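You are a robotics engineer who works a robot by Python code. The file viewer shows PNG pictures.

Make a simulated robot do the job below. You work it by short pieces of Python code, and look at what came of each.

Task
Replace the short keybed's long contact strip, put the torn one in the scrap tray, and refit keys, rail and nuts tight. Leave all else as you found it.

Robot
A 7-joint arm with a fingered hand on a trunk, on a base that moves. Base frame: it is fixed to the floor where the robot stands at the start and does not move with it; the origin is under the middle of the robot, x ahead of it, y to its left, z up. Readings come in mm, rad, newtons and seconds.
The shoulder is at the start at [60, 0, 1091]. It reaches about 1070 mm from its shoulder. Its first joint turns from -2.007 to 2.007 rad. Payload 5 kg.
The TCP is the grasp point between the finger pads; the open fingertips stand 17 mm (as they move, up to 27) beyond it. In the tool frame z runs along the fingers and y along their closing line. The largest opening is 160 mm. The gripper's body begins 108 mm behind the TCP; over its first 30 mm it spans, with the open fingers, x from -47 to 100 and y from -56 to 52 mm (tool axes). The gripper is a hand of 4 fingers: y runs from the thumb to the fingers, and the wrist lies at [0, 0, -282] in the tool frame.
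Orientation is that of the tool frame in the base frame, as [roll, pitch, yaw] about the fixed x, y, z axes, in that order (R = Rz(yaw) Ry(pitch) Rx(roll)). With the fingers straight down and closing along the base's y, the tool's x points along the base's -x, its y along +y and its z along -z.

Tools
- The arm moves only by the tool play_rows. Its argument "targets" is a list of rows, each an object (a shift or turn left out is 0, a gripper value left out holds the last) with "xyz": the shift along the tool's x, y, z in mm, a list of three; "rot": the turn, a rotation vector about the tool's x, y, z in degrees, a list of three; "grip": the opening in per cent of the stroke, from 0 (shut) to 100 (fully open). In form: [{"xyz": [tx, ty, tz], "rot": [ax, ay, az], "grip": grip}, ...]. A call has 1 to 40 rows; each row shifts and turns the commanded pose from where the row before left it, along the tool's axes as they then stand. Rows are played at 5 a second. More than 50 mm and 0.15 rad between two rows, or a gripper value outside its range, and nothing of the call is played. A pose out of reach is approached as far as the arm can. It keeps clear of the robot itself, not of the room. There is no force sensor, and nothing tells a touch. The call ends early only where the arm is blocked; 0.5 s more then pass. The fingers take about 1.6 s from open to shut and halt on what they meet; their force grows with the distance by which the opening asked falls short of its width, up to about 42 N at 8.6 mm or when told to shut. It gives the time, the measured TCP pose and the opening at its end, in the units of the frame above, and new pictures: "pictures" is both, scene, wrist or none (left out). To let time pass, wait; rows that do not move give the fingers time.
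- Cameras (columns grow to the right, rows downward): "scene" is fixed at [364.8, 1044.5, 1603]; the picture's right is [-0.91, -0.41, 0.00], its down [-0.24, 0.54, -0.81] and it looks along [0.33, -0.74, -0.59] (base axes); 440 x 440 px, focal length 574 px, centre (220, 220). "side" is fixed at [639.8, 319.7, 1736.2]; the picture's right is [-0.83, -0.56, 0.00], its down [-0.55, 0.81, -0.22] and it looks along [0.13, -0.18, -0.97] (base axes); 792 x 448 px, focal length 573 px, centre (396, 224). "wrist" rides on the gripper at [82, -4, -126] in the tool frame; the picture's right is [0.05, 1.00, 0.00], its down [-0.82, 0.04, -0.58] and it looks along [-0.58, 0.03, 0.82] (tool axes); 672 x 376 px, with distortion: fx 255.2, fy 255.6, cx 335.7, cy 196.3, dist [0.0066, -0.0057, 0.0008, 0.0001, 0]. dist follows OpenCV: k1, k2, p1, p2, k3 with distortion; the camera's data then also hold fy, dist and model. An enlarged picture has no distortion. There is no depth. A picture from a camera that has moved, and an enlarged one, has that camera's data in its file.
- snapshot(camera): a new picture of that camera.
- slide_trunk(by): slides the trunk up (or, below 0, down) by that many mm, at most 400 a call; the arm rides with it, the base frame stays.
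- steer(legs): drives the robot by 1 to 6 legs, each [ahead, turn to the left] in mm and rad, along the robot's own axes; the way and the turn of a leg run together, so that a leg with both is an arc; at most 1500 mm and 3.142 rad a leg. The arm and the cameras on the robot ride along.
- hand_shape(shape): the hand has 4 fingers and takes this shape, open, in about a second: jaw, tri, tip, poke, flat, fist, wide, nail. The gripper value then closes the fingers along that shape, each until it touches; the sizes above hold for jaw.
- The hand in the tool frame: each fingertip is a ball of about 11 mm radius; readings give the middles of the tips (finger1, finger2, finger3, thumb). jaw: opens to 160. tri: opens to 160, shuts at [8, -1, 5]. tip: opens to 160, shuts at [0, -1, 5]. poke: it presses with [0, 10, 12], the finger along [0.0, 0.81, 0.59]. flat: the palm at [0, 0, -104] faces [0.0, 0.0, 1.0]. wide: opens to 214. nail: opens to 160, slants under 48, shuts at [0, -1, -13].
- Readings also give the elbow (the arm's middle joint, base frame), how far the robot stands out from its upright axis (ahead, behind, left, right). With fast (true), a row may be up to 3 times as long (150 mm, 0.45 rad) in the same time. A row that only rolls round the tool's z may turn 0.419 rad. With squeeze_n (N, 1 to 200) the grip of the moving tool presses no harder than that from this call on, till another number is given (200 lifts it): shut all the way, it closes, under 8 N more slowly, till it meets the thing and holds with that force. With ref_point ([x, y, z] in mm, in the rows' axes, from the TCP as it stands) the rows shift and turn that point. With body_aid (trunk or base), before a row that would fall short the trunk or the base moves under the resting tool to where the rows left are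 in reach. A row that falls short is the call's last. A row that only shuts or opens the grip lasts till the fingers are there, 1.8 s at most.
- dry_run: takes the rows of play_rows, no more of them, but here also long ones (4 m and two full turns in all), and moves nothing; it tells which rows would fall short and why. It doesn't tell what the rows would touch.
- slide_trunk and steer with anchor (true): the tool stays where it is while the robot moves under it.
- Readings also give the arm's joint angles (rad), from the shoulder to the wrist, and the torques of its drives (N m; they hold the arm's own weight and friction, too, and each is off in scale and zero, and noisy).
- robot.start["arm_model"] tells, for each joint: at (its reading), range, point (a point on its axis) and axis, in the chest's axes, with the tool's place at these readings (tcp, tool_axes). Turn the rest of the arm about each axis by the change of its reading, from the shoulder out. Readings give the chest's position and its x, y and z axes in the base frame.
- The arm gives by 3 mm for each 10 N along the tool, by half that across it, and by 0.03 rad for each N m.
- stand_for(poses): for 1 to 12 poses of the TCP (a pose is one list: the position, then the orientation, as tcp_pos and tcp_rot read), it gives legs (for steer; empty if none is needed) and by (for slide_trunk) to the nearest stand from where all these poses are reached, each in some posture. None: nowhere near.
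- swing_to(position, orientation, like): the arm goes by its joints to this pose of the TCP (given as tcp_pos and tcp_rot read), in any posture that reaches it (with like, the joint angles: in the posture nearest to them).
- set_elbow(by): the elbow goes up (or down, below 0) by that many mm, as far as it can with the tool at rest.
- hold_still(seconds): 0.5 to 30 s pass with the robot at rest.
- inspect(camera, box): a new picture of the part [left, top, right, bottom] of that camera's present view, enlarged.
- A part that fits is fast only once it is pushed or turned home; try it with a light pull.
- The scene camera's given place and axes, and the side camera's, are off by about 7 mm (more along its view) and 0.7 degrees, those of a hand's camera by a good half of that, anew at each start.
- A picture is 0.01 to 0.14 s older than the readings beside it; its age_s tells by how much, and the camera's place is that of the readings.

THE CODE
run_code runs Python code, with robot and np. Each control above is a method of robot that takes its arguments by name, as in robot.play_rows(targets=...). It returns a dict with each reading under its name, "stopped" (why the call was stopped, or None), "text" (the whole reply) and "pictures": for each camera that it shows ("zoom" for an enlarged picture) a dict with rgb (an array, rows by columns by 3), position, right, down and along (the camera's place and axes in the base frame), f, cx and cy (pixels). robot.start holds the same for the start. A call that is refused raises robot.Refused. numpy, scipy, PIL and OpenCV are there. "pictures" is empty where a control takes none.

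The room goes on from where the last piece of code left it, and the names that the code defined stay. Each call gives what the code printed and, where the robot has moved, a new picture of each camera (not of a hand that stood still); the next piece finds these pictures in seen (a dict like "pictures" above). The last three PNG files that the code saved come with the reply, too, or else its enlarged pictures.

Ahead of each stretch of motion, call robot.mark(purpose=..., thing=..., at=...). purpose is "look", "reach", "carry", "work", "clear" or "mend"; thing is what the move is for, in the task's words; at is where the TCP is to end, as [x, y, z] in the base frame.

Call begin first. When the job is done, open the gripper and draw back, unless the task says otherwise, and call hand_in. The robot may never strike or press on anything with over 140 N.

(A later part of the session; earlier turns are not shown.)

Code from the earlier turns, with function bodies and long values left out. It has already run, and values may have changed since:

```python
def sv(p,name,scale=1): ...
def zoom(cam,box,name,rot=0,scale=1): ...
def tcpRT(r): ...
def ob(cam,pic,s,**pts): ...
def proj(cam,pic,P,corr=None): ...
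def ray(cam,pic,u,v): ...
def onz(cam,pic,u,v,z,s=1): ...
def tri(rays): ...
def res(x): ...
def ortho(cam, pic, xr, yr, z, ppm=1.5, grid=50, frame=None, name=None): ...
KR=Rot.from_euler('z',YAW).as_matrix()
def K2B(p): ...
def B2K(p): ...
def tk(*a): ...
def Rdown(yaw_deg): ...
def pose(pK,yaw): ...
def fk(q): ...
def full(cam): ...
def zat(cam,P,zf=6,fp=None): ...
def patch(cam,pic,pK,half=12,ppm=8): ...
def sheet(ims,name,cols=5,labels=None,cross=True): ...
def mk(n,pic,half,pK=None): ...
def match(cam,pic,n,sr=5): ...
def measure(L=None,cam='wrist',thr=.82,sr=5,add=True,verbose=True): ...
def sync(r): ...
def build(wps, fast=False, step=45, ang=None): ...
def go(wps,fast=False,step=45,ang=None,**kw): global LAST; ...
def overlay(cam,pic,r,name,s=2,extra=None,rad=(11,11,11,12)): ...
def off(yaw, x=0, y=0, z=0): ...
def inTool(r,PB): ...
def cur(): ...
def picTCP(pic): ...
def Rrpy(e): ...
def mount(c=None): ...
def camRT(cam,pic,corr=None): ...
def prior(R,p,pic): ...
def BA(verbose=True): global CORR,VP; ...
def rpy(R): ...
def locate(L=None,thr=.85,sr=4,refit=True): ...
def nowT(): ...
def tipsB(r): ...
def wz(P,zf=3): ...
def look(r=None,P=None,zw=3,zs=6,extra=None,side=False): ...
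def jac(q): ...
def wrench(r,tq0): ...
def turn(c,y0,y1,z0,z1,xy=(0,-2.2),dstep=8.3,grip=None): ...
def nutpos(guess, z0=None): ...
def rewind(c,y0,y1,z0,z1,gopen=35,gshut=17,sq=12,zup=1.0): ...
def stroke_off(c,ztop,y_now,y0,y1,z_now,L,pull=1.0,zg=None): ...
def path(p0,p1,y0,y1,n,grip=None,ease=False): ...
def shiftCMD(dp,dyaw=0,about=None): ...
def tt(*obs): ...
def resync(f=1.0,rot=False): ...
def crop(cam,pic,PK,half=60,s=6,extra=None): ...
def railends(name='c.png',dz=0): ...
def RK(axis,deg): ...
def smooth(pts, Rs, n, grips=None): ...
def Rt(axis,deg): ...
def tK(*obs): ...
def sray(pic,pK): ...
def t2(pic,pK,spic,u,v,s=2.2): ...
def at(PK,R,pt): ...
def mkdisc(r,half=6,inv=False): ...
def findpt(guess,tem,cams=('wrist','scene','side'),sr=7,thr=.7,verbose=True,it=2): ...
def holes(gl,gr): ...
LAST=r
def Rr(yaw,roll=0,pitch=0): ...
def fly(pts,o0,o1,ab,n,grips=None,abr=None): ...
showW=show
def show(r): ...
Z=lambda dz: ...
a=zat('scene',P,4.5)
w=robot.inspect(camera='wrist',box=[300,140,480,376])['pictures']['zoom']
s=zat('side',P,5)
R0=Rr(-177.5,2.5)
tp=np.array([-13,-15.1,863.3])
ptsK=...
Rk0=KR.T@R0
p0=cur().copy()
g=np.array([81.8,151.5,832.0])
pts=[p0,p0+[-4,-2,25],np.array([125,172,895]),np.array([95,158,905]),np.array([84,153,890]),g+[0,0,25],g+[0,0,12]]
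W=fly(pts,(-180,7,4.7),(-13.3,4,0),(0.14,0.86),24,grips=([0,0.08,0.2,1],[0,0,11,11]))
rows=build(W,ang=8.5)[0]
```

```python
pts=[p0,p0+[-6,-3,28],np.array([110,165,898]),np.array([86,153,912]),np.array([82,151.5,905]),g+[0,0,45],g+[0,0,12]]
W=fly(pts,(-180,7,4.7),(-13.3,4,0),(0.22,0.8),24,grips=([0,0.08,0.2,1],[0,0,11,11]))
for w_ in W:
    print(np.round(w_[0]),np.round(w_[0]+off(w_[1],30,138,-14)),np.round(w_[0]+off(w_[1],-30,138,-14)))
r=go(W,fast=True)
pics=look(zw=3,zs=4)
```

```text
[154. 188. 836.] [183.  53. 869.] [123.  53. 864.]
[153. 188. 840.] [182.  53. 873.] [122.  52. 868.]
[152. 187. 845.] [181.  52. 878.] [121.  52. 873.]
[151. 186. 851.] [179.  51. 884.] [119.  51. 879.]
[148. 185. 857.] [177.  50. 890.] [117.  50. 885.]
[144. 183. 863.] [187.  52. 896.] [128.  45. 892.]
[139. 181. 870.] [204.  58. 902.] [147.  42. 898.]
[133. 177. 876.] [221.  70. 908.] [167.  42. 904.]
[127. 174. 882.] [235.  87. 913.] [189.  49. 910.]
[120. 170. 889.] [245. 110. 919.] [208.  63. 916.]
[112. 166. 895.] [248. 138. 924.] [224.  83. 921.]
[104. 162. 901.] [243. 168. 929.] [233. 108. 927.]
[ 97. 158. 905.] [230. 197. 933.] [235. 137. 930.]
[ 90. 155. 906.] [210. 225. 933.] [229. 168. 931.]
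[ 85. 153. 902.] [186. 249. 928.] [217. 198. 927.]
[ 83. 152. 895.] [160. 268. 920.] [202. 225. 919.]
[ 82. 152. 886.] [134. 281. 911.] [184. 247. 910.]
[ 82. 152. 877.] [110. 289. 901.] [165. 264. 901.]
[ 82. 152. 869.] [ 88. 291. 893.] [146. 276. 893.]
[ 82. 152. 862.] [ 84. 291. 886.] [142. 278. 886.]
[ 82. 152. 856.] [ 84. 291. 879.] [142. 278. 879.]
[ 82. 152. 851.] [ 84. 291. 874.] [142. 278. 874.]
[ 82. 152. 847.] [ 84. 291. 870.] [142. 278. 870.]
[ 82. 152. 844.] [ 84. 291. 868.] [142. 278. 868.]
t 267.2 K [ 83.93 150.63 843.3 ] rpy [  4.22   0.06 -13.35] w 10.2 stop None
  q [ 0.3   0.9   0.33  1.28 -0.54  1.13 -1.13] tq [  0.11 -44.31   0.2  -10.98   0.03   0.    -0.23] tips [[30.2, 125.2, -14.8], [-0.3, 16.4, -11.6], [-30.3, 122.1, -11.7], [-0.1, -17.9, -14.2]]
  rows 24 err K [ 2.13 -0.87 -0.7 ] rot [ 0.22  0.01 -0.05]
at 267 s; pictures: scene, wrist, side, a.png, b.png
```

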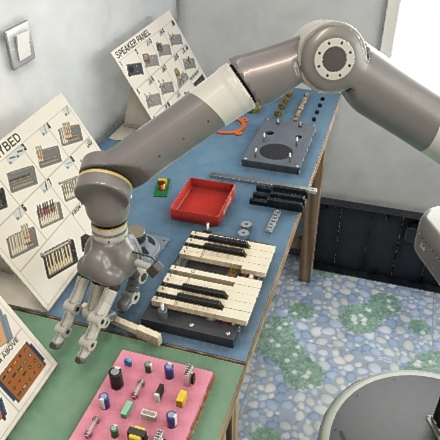

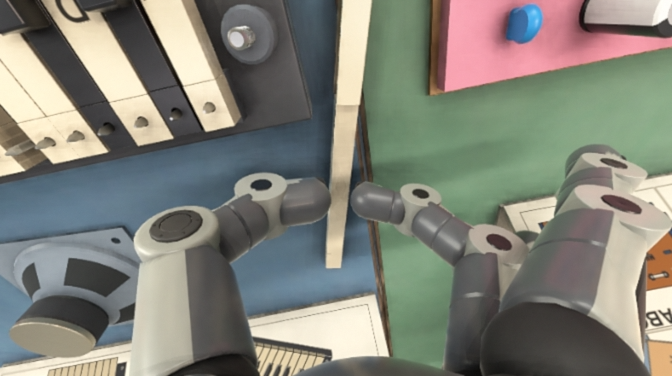

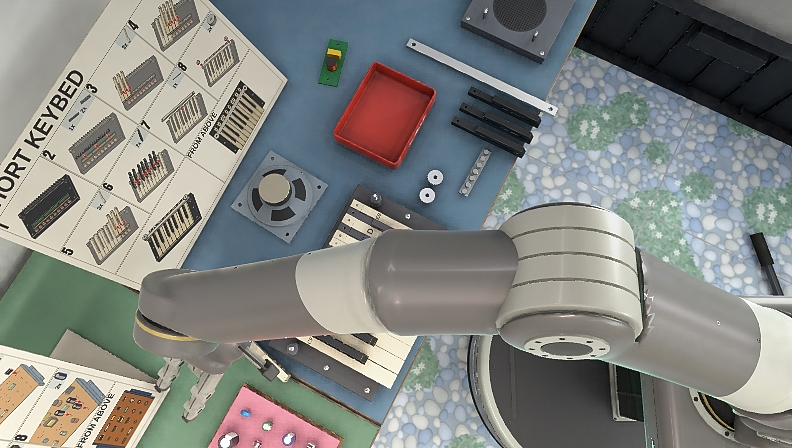

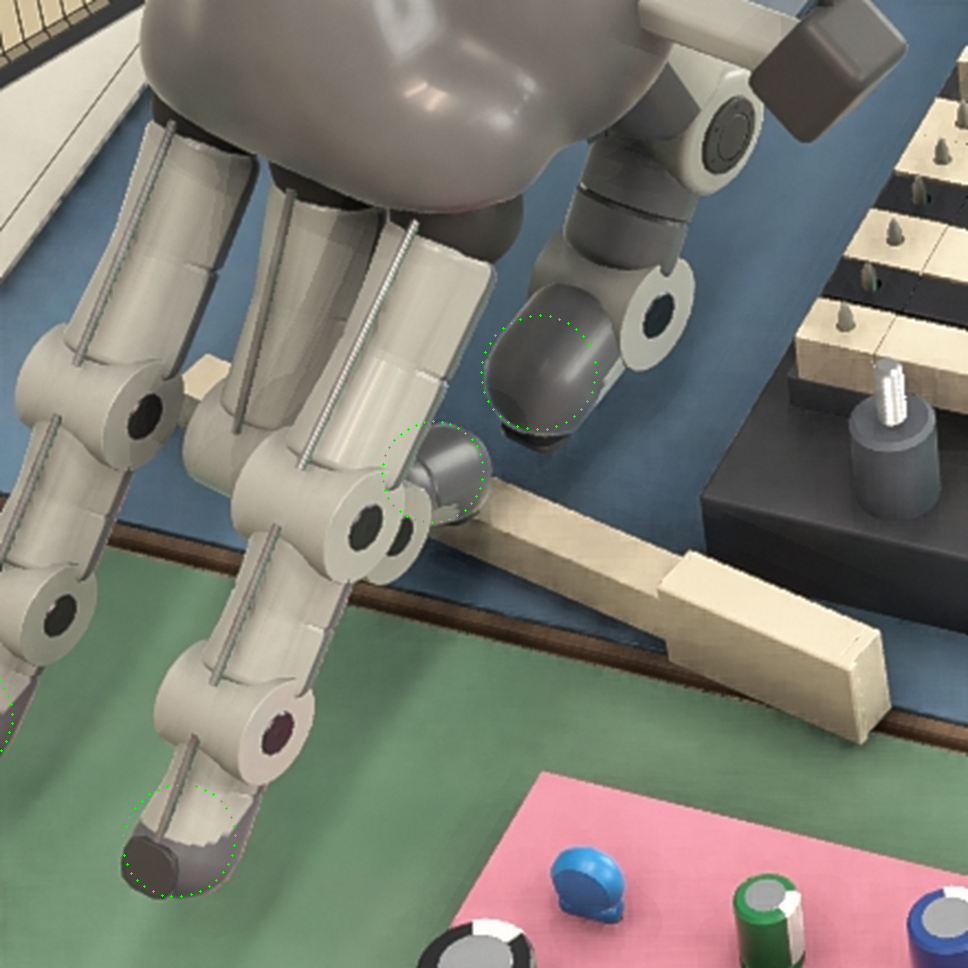

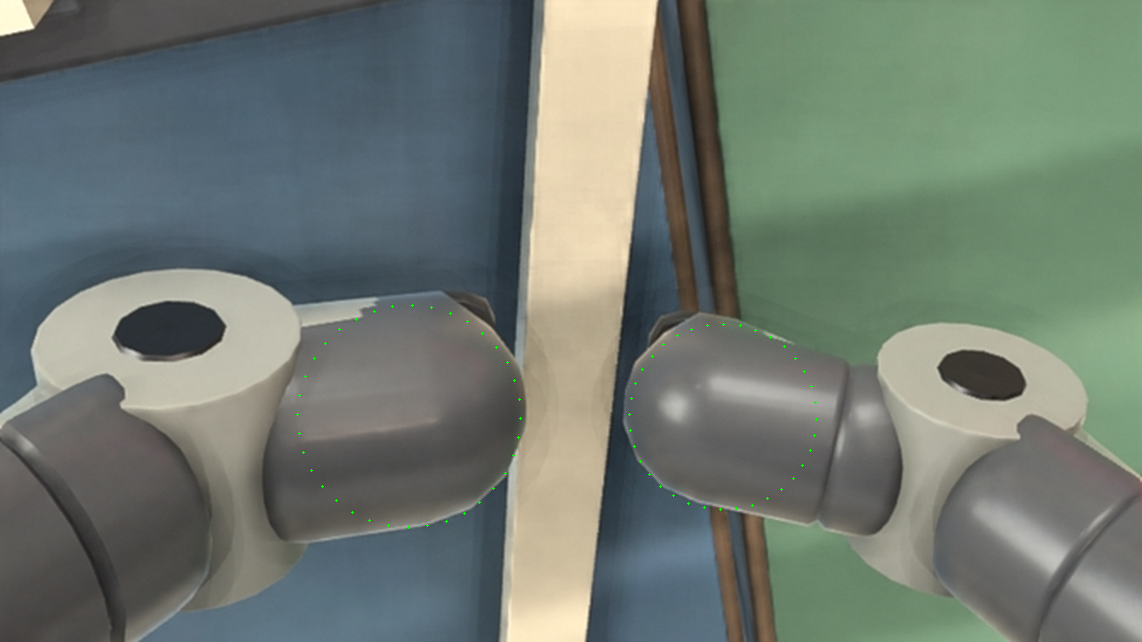

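```python
w=robot.snapshot(camera='wrist')['pictures']['wrist']
for zz in (820,828): print(B2K(onz('wrist',w,429,95,zz)),B2K(onz('wrist',w,433,5,zz)))
g=np.array([81.0,152.0,831.5])
r=go([(g+[0,0,5],None,None,1),(g,None,None,1),(None,None,0,1),(g+[0,0,4],None,0,1),(g+[0,0,8],None,0,1)],squeeze_n=6)
pics=look(zw=2,zs=4)
```

```text
[ 46.67 211.65 820.  ] [  3.88 212.12 820.  ]
[ 44.1  208.53 828.  ] [  3.56 208.98 828.  ]
t 269.4 K [ 80.87 153.8  838.8 ] rpy [  4.22   0.06 -13.35] w 4.6 stop None
  q [ 0.3   0.9   0.32  1.29 -0.54  1.11 -1.12] tq [  0.19 -44.86   0.18 -10.84   0.02   0.21  -0.3 ] tips [[30.1, 104.0, -0.7], [0.6, 12.6, -11.8], [-29.8, 105.5, -0.1], [-0.3, -15.9, -13.5]]
  rows 5 err K [-0.13  1.8  -0.7 ] rot [ 0.22  0.01 -0.05]
at 269 s; pictures: scene, wrist, side, a.png, b.png
```

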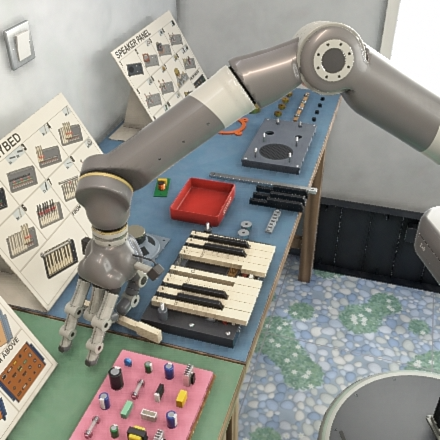

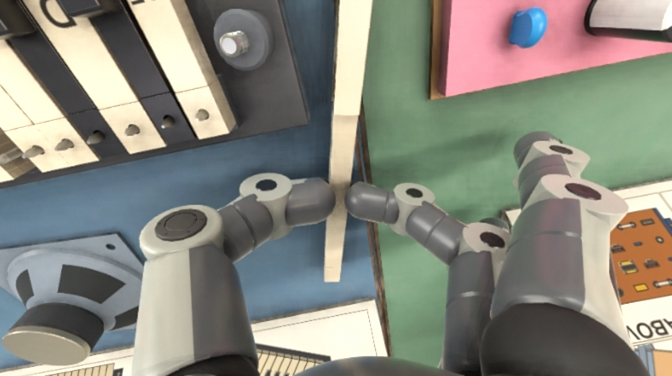

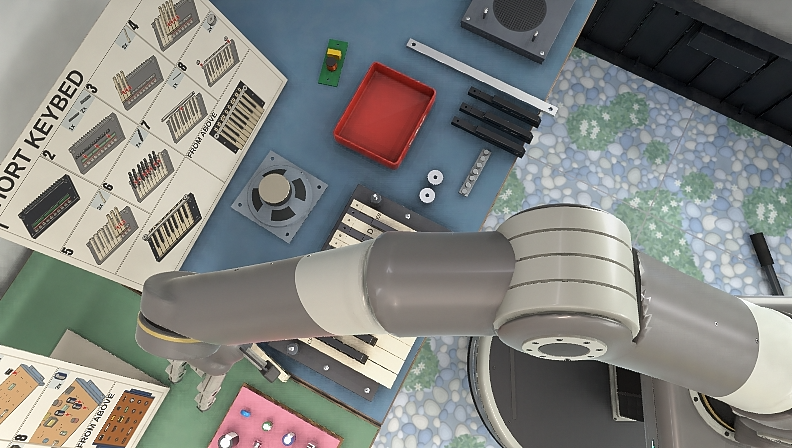

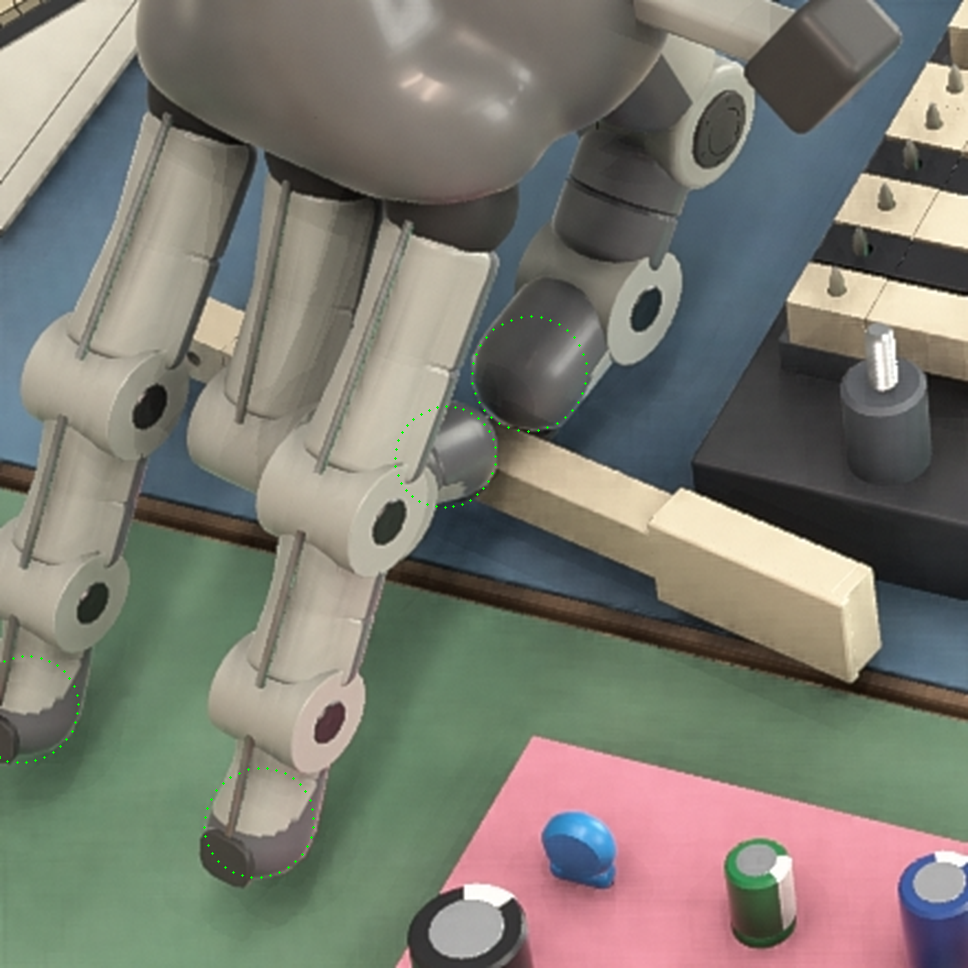

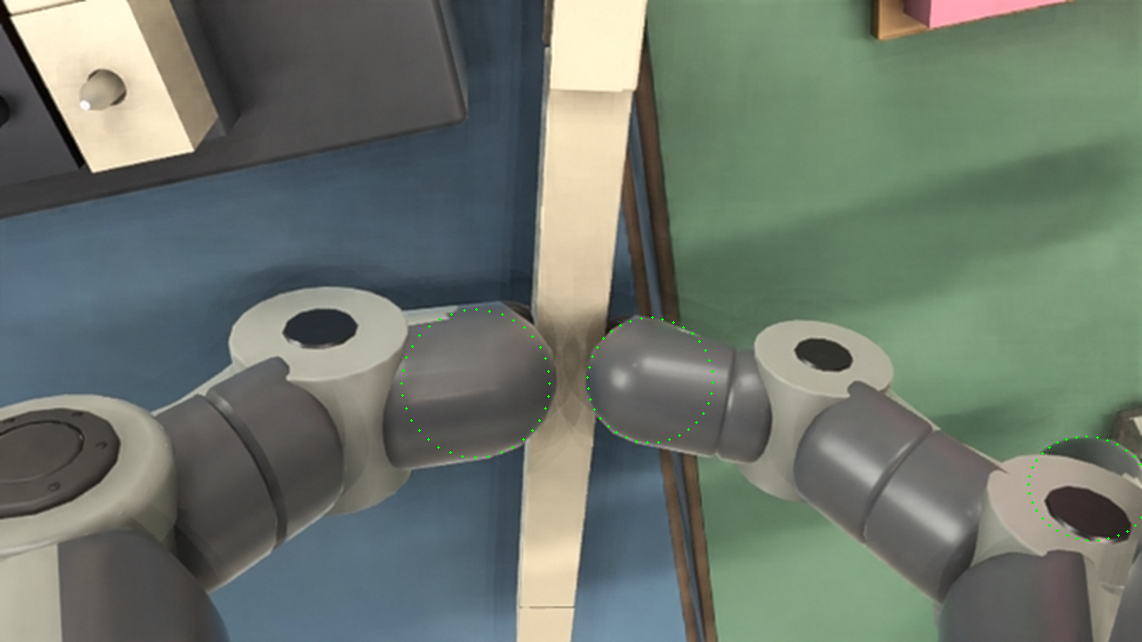

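```python
g=np.array([100,197.0,831.3])
robot.mark(purpose="mend",thing="white key A",at=[float(x) for x in K2B(g)])
p0=cur().copy()
W=fly([p0,(p0+g)/2+[0,0,4.5],g+[-0.5,-1,6],g],(-13.3,4,0),(2,4,0),(0,0.8),7)
r=go(W+[(None,None,14,1)])
p1=g+off(2,0,-12,0)+[0,0,-7]
r=go([((g+p1)/2+[0,1,1],Rr(2,2),34,1),(p1,Rr(2,0),44,1),(None,None,44,1)])
pics=look(zw=2,zs=4)
print([np.round(B2K(t),1) for t in tipsB(r)])
```

```text
t 272.1 K [100.01 197.21 831.2 ] rpy [4.1  0.06 1.55] w 14.1 stop None
  q [ 0.25  1.02  0.36  1.08 -0.62  1.24 -1.38] tq [  0.15 -48.24   0.37 -10.94   0.12   0.07  -0.24] tips [[30.4, 121.8, -11.5], [-0.6, 16.8, -12.4], [-30.0, 122.1, -13.4], [0.4, -20.8, -14.2]]
  rows 8 err K [ 0.01  0.21 -0.1 ] rot [ 0.1   0.06 -0.45]
t 273.2 K [ 99.53 185.09 824.9 ] rpy [-0.03 -0.23  2.18] w 41.7 stop None
  q [ 0.21  1.03  0.32  1.07 -0.66  1.27 -1.38] tq [  0.42 -48.01  -0.09 -10.97  -0.05   0.17  -0.21] tips [[29.9, 123.9, -15.2], [0.3, 32.4, -11.5], [-30.2, 124.2, -15.6], [-0.8, -34.4, -13.2]]
  rows 3 err K [-0.89  0.08  0.6 ] rot [-0.03 -0.23  0.18]
[array([ 65.5, 306.9, 840.7]), array([ 98.6, 216.6, 837.1]), array([125.6, 309.5, 841.2]), array([102.2, 149.9, 838.9])]
at 273 s; pictures: scene, wrist, side, a.png, b.png
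```

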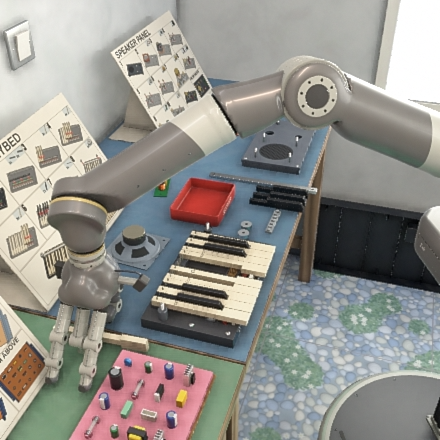

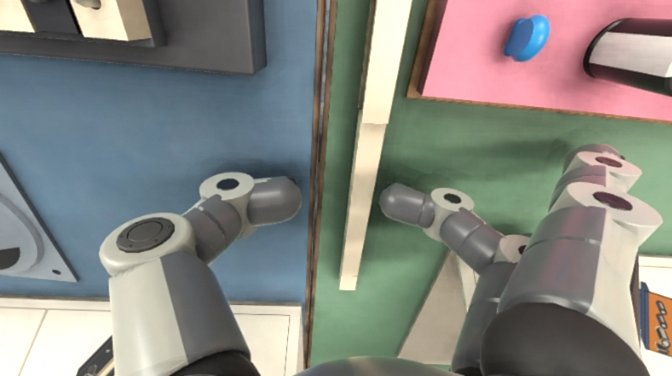

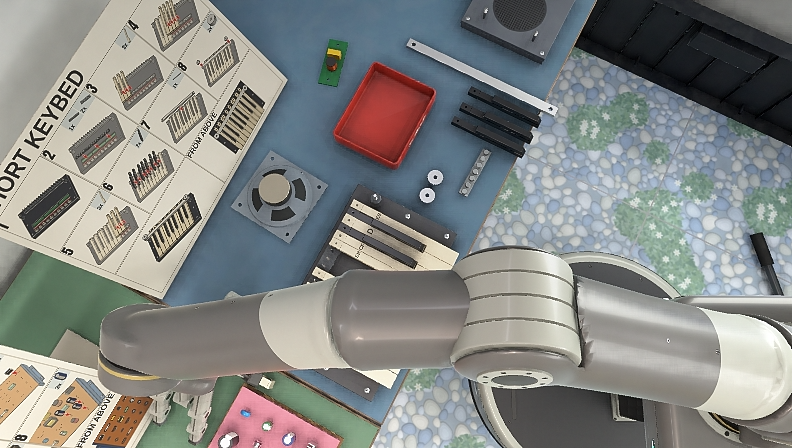

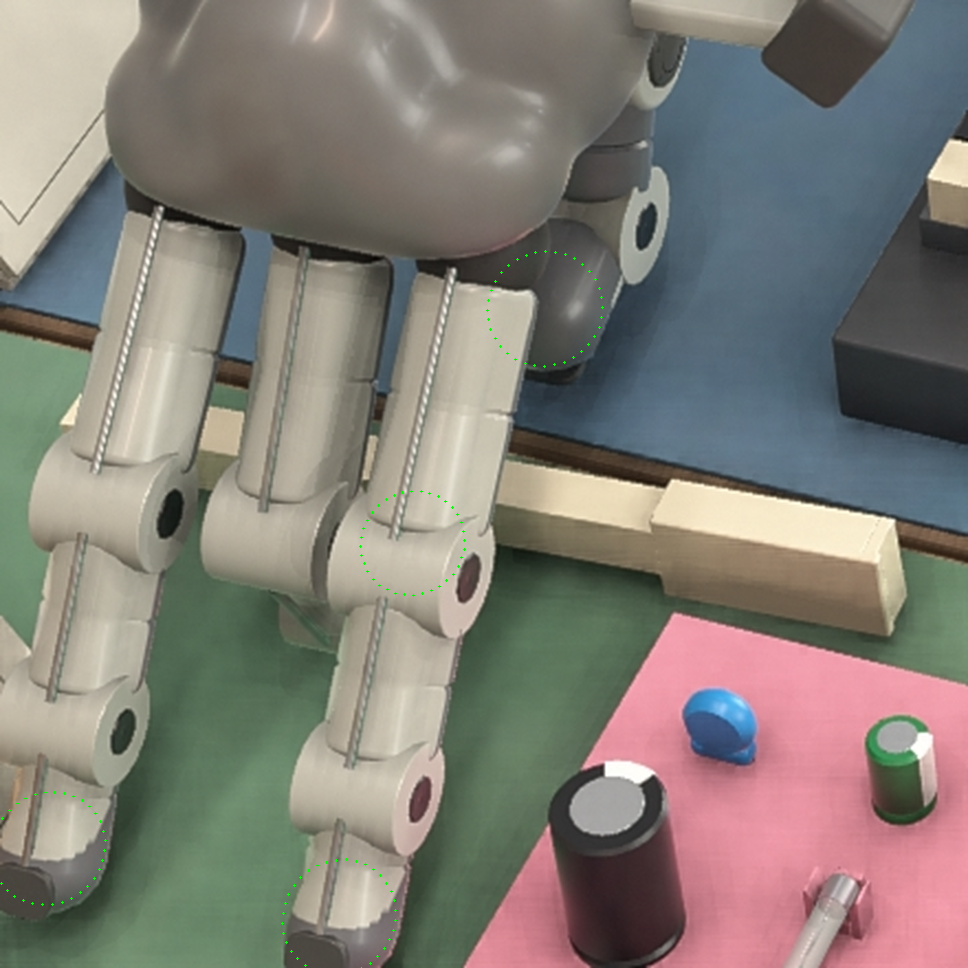

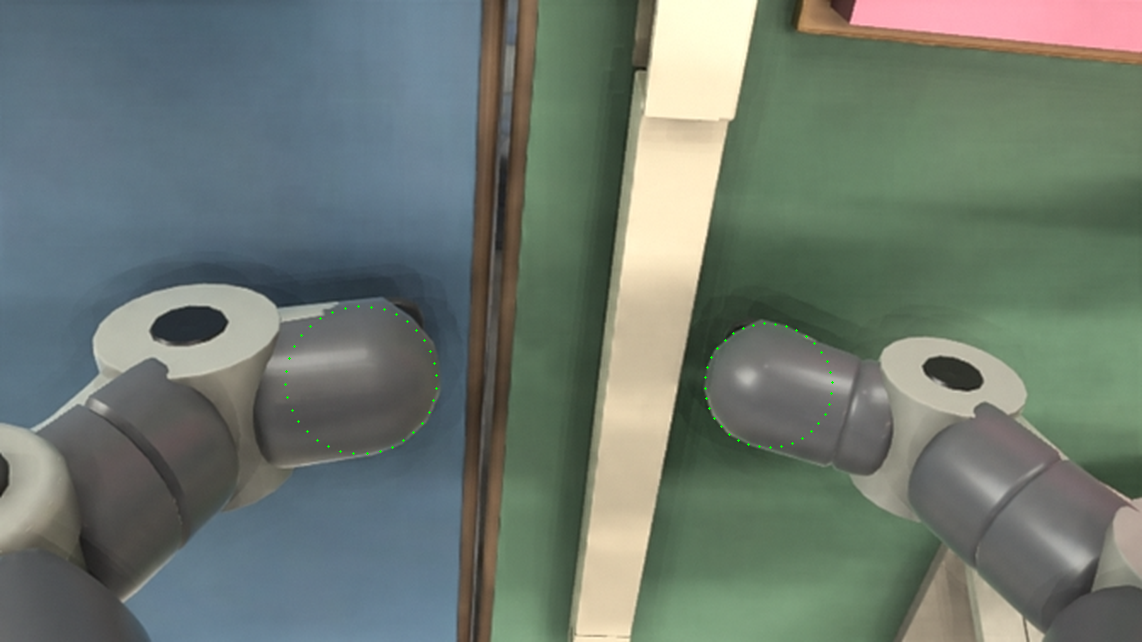

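```python
p0=cur().copy()
robot.mark(purpose="mend",thing="white key A",at=[float(x) for x in K2B(p0+[0.7,-21,1.5])])
r=go([(p0+off(2,0,dv,0)+[0,0,dz],None,None,1) for dv,dz in [(-4,-1.5),(-8,0.7),(-12,2.2),(-16.5,2.6),(-21,2.4)]])
pics=look(zw=2,zs=4)
```

```text
t 274.5 K [101.04 163.88 826.8 ] rpy [-0.03 -0.23  2.24] w 42.2 stop None
  q [ 0.25  1.01  0.32  1.11 -0.66  1.25 -1.39] tq [  0.39 -47.16   0.15 -11.22   0.01   0.25  -0.27] tips [[29.9, 123.9, -15.2], [0.3, 32.4, -11.5], [-30.2, 124.2, -15.6], [-0.8, -34.4, -13.2]]
  rows 5 err K [-0.11 -0.14  0.1 ] rot [-0.03 -0.23  0.24]
at 274 s; pictures: scene, wrist, side, a.png, b.png
```

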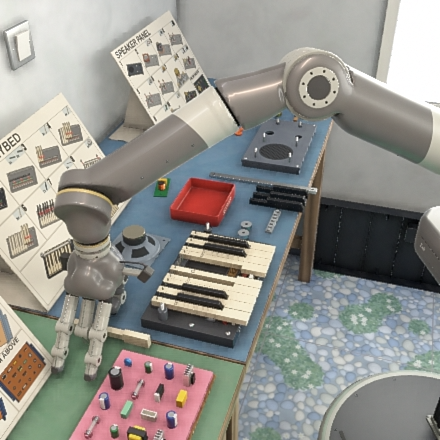

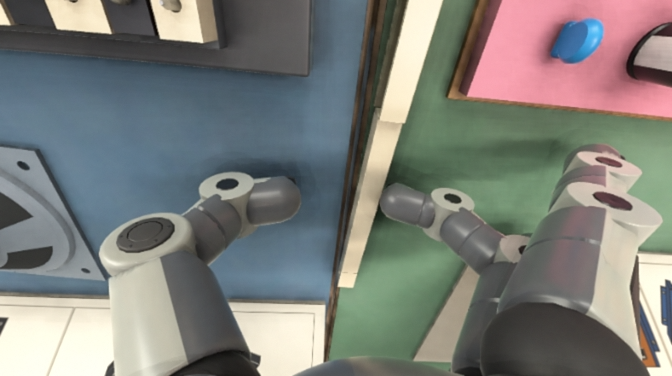

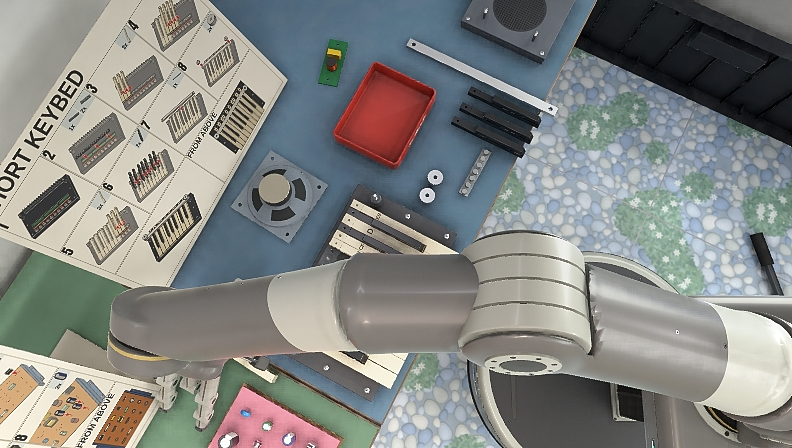

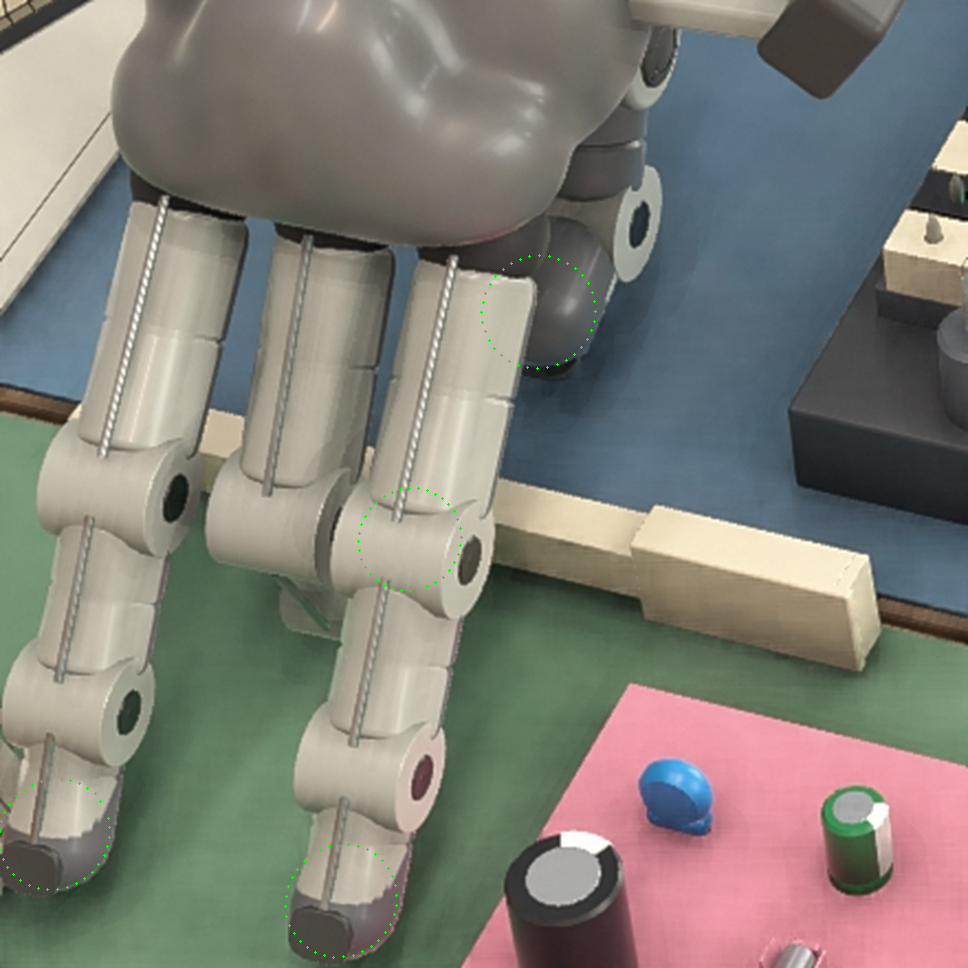

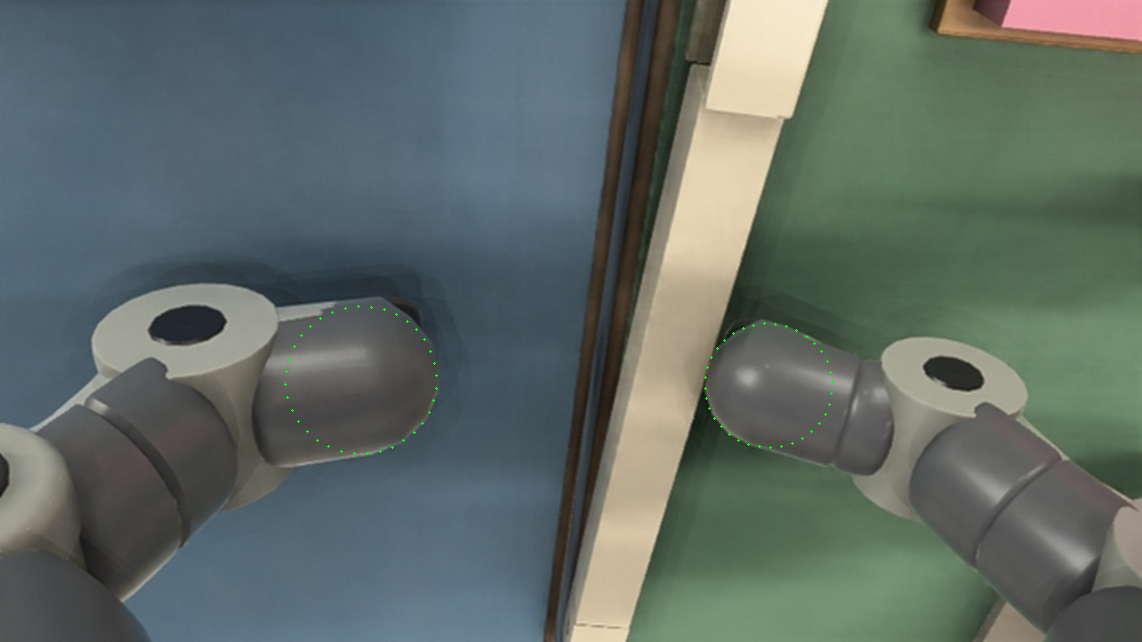

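```python
Pt=K2B(B2K(np.array(LAST['tcp_pos'])))
w=wz(Pt,2)
A=[B2K(onz('wrist',w,*p,z,1.7)) for p,z in [((703,112),837.8),((782,120),837.8),((577,626),833.2),((629,628),833.2)]]
for x in A: print(np.round(x,2))
sh=(A[0]+A[1])/2; se=(A[2]+A[3])/2
d=(se-sh); psi=np.degrees(np.arctan2(d[1],d[0])); print(sh,se,psi,np.linalg.norm(d))
```

```text
[ 57.38 177.11 837.8 ]
[ 57.49 188.24 837.8 ]
[176.03 172.43 833.2 ]
[175.74 183.94 833.2 ]
[ 57.44 182.67 837.8 ] [175.89 178.19 833.2 ] -2.169560004002184 118.62420611368894
at 274 s; pictures: 1003_zoom.png
```

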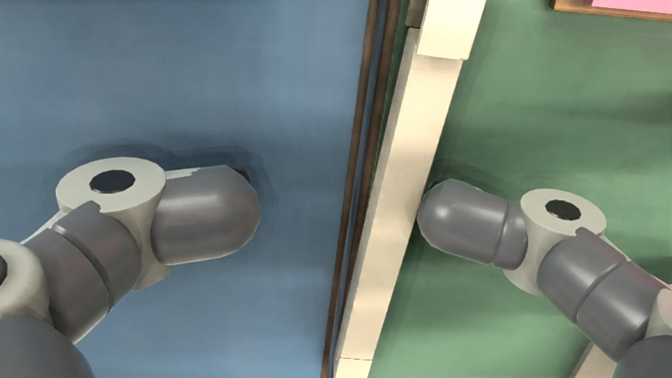

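```python
resync()
p0=cur().copy()
g=np.array([93,181.4,832.8]); Y=-2.2
robot.mark(purpose="mend",thing="white key A",at=[float(x) for x in K2B(np.array([93,184,833.4]))])
r=go([(p0+[-3,9,3],Rr(1,-2),40,1),(g+[1,-2,0],Rr(-1,-5),28,1),(g,Rr(Y,-7),12,1),(None,None,12,1)])
pics=look(zw=3,zs=4)
```

```text
t 275.7 K [ 93.16 182.19 834.7 ] rpy [-6.91  0.11 -2.06] w 15.8 stop None
  q [ 0.12  1.04  0.24  1.01 -0.73  1.4  -1.31] tq [  0.52 -49.17  -0.38 -10.84  -0.16   0.19  -0.29] tips [[29.9, 123.9, -15.2], [-0.8, 16.8, -11.8], [-29.2, 123.4, -12.6], [-0.5, -21.3, -14.1]]
  rows 4 err K [0.16 0.79 1.9 ] rot [0.09 0.11 0.14]
at 276 s; pictures: scene, wrist, side, a.png, b.png
```

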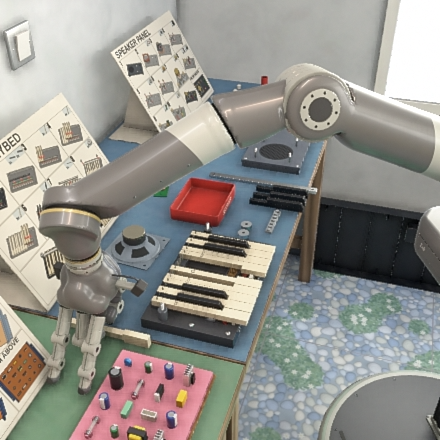

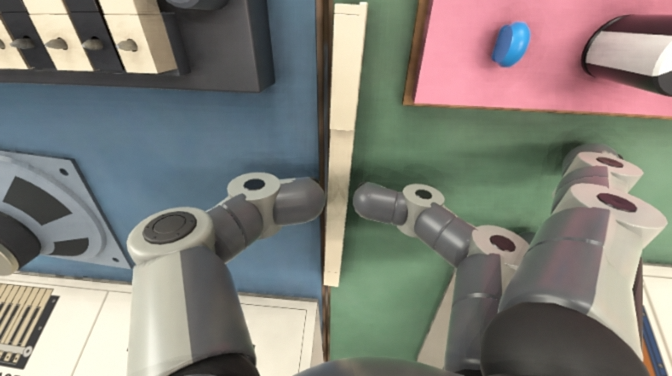

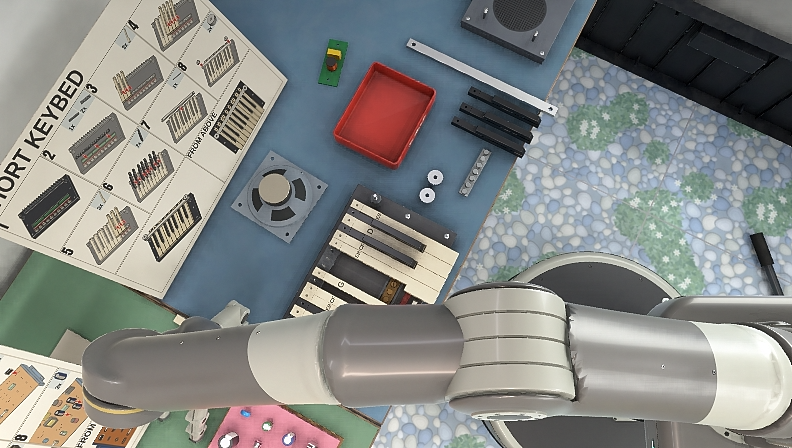

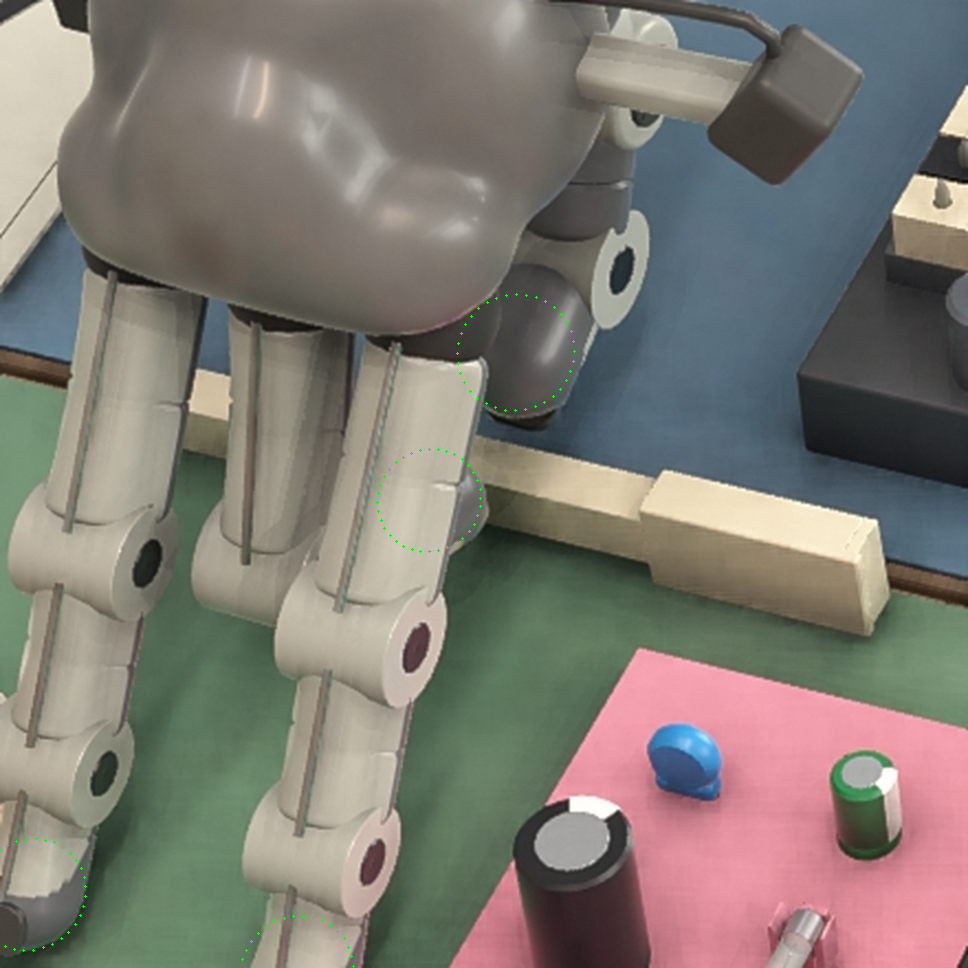

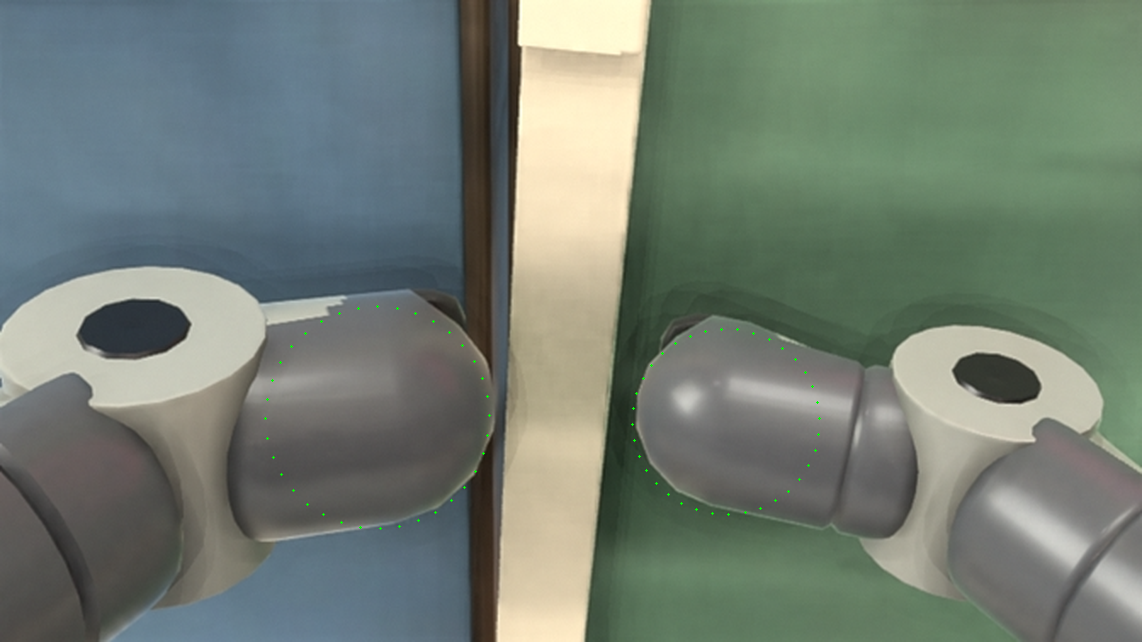

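```python
g=cur().copy(); g[2]-=2.2
Wr=[(g,None,None,1),(None,None,0,1)]
for k,ph in enumerate([6,13,20,27,33,37]):
    f=ph/37; c,s_=np.cos(np.radians(ph)),np.sin(np.radians(ph))
    dv=5.5*c-12.2*s_-5.5+12*f; dz=5.5*s_+12.2*c-12.2+1.6*min(1,2*f)+1.5*np.sin(np.pi*f)
    Wr.append((g+off(Y,0,dv,0)+[0,0,dz],Rr(Y,-7+ph),0,1))
r=go(Wr,squeeze_n=6)
pics=look(P=np.array([70,184,830.]),zw=2,zs=5)
```

```text
t 278.3 K [ 93.28 184.99 835.4 ] rpy [29.94 -0.11 -2.28] w 3.8 stop None
  q [ 0.65  1.02  0.68  1.37 -0.31  0.86 -1.51] tq [ -1.25 -40.2    3.67  -7.53   0.45  -0.17  -0.31] tips [[29.9, 94.7, 3.7], [-0.1, 11.2, -11.7], [-29.9, 107.5, -1.1], [0.1, -16.7, -13.6]]
  rows 8 err K [0.15 0.04 2.35] rot [-0.06 -0.11 -0.08]
at 278 s; pictures: scene, wrist, side, a.png, b.png
```

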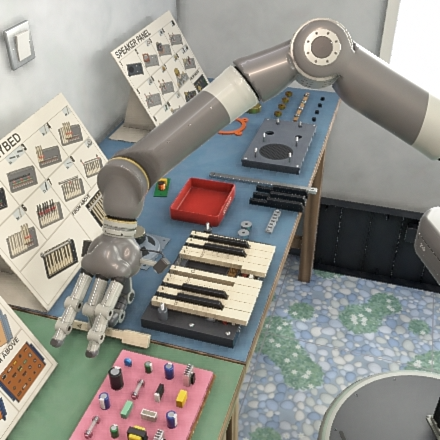

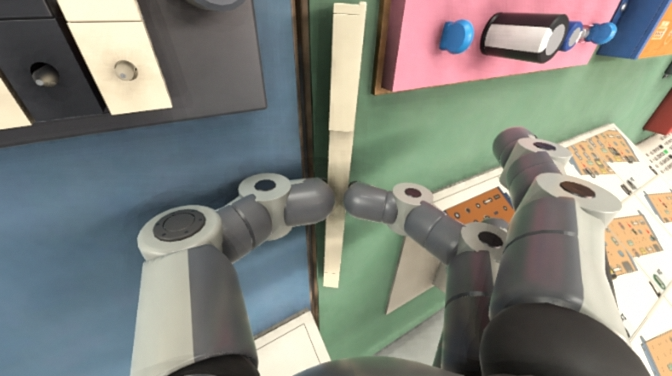

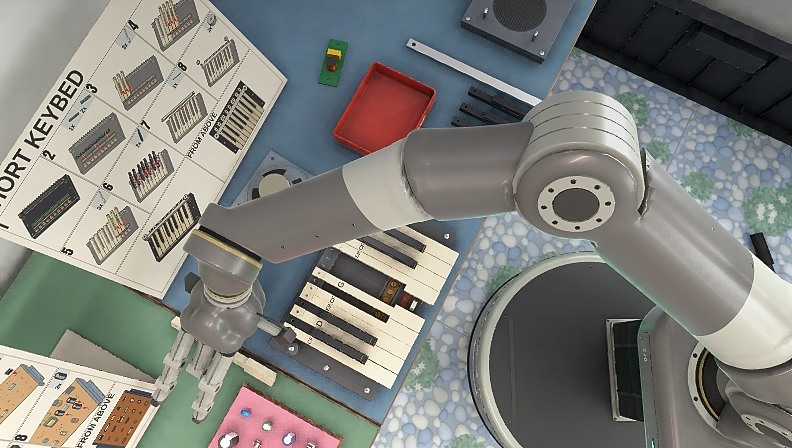

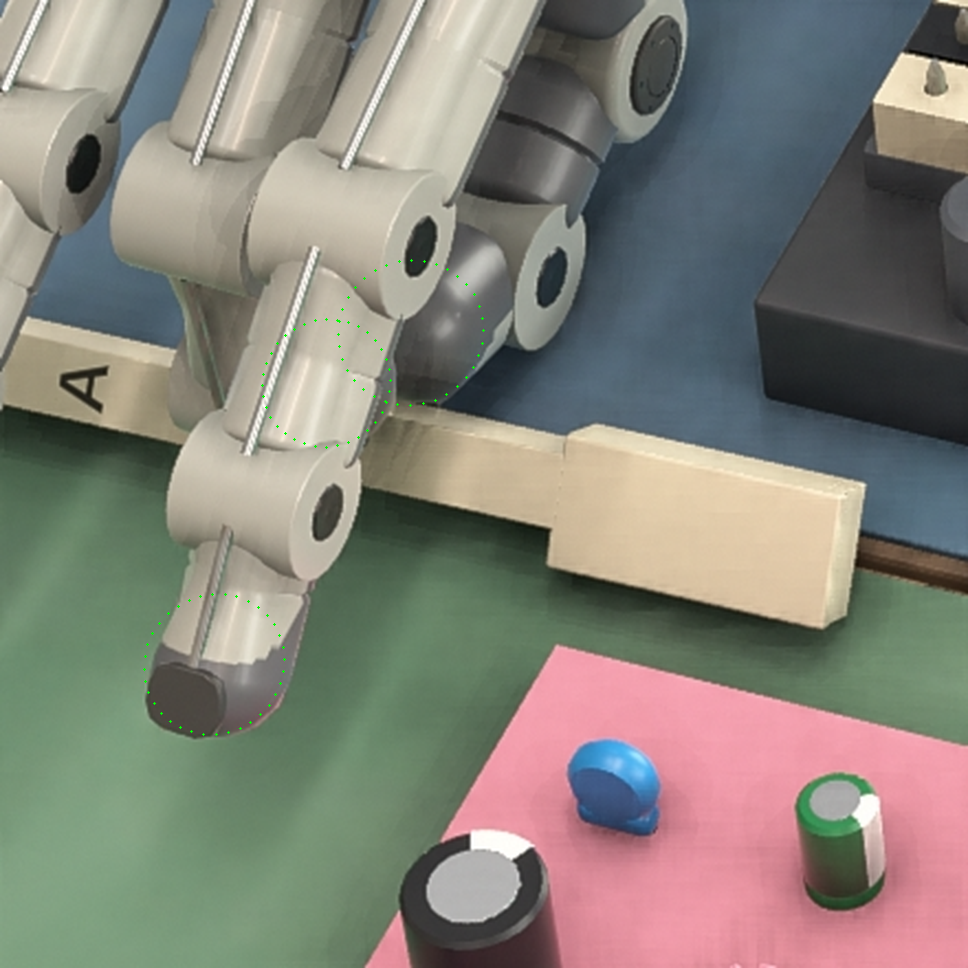

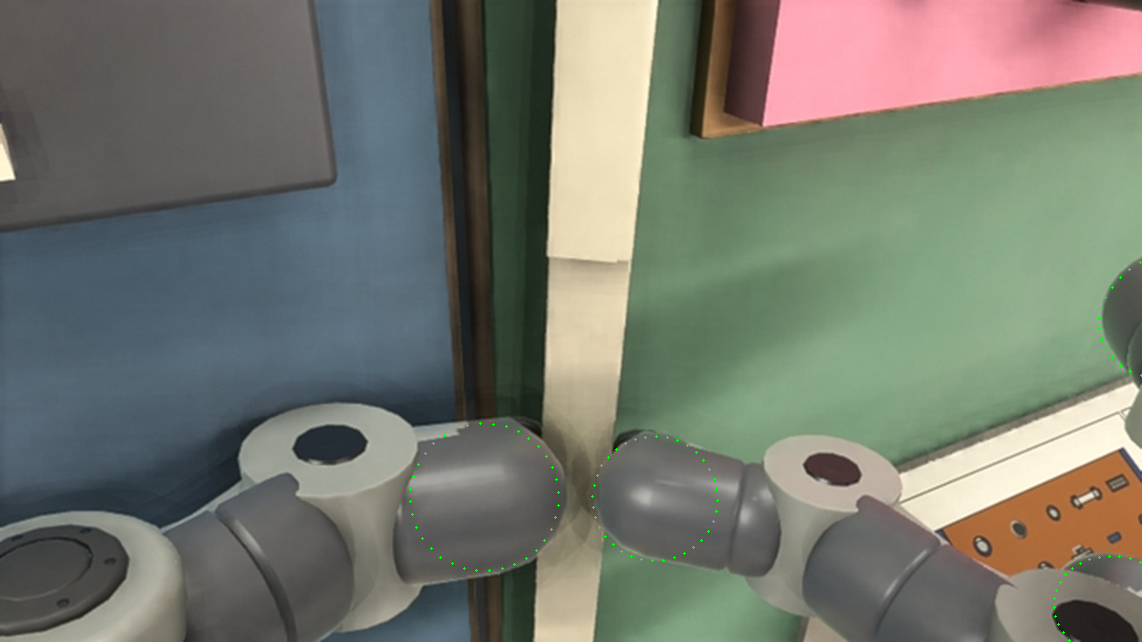

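```python
pA=cur().copy(); pA[1]+=0.8; pA[2]=832.4
RAa=Rr(Y,26)
r=go([(pA,RAa,0,1),(pA+[0,0,-0.1],None,0,1)])
F0=pA+off(RAa,0,4.6,0)
Wb=[]
for w_,yf,ro,dv,dz in [(10,8.3,23,-1.0,-0.3),(20,13.3,17,-4.5,-0.8),(30,18.3,12,-9.5,-1.2),(36,21.3,8,-15,-1.2)]:
    Rb=Rr(Y,ro); Wb.append((F0+[0,dv,dz]-off(Rb,0,yf,0),Rb,w_,1))
showW(Wb)
r=go(Wb)
pics=look(P=np.array([70,180,830.]),zw=2,zs=5)
```

```text
t 278.8 K [ 93.66 186.56 833.4 ] rpy [26.16 -0.06 -2.17] w 4.2 stop None
  q [ 0.59  1.    0.63  1.35 -0.35  0.9  -1.46] tq [  0.72 -40.35   2.5   -8.69   0.29   0.13  -0.2 ] tips [[29.9, 94.7, 3.7], [-0.1, 11.2, -11.7], [-29.9, 107.5, -1.1], [0.1, -16.7, -13.6]]
  rows 2 err K [0.53 0.81 1.1 ] rot [ 0.16 -0.06  0.03]
[ 93.  181.2 830.9] 4.7 3.0 10
[ 92.8 172.7 829.7] 8.7 6.0 20
[ 92.6 162.5 829.4] 10.2 5.0 30
[ 92.5 153.8 830.3] 8.7 4.0 36
t 280.1 K [ 92.88 153.23 830.9 ] rpy [ 8.    0.23 -2.23] w 36.1 stop None
  q [ 0.38  0.95  0.41  1.25 -0.55  1.1  -1.35] tq [  0.68 -44.85   0.92 -10.66   0.05   0.17  -0.18] tips [[30.2, 120.4, -11.7], [-0.4, 29.9, -11.8], [-29.8, 119.5, -11.1], [0.8, -30.9, -14.1]]
  rows 4 err K [ 0.4  -0.57  0.65] rot [ 0.01  0.23 -0.03]
at 280 s; pictures: scene, wrist, side, a.png, b.png
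```

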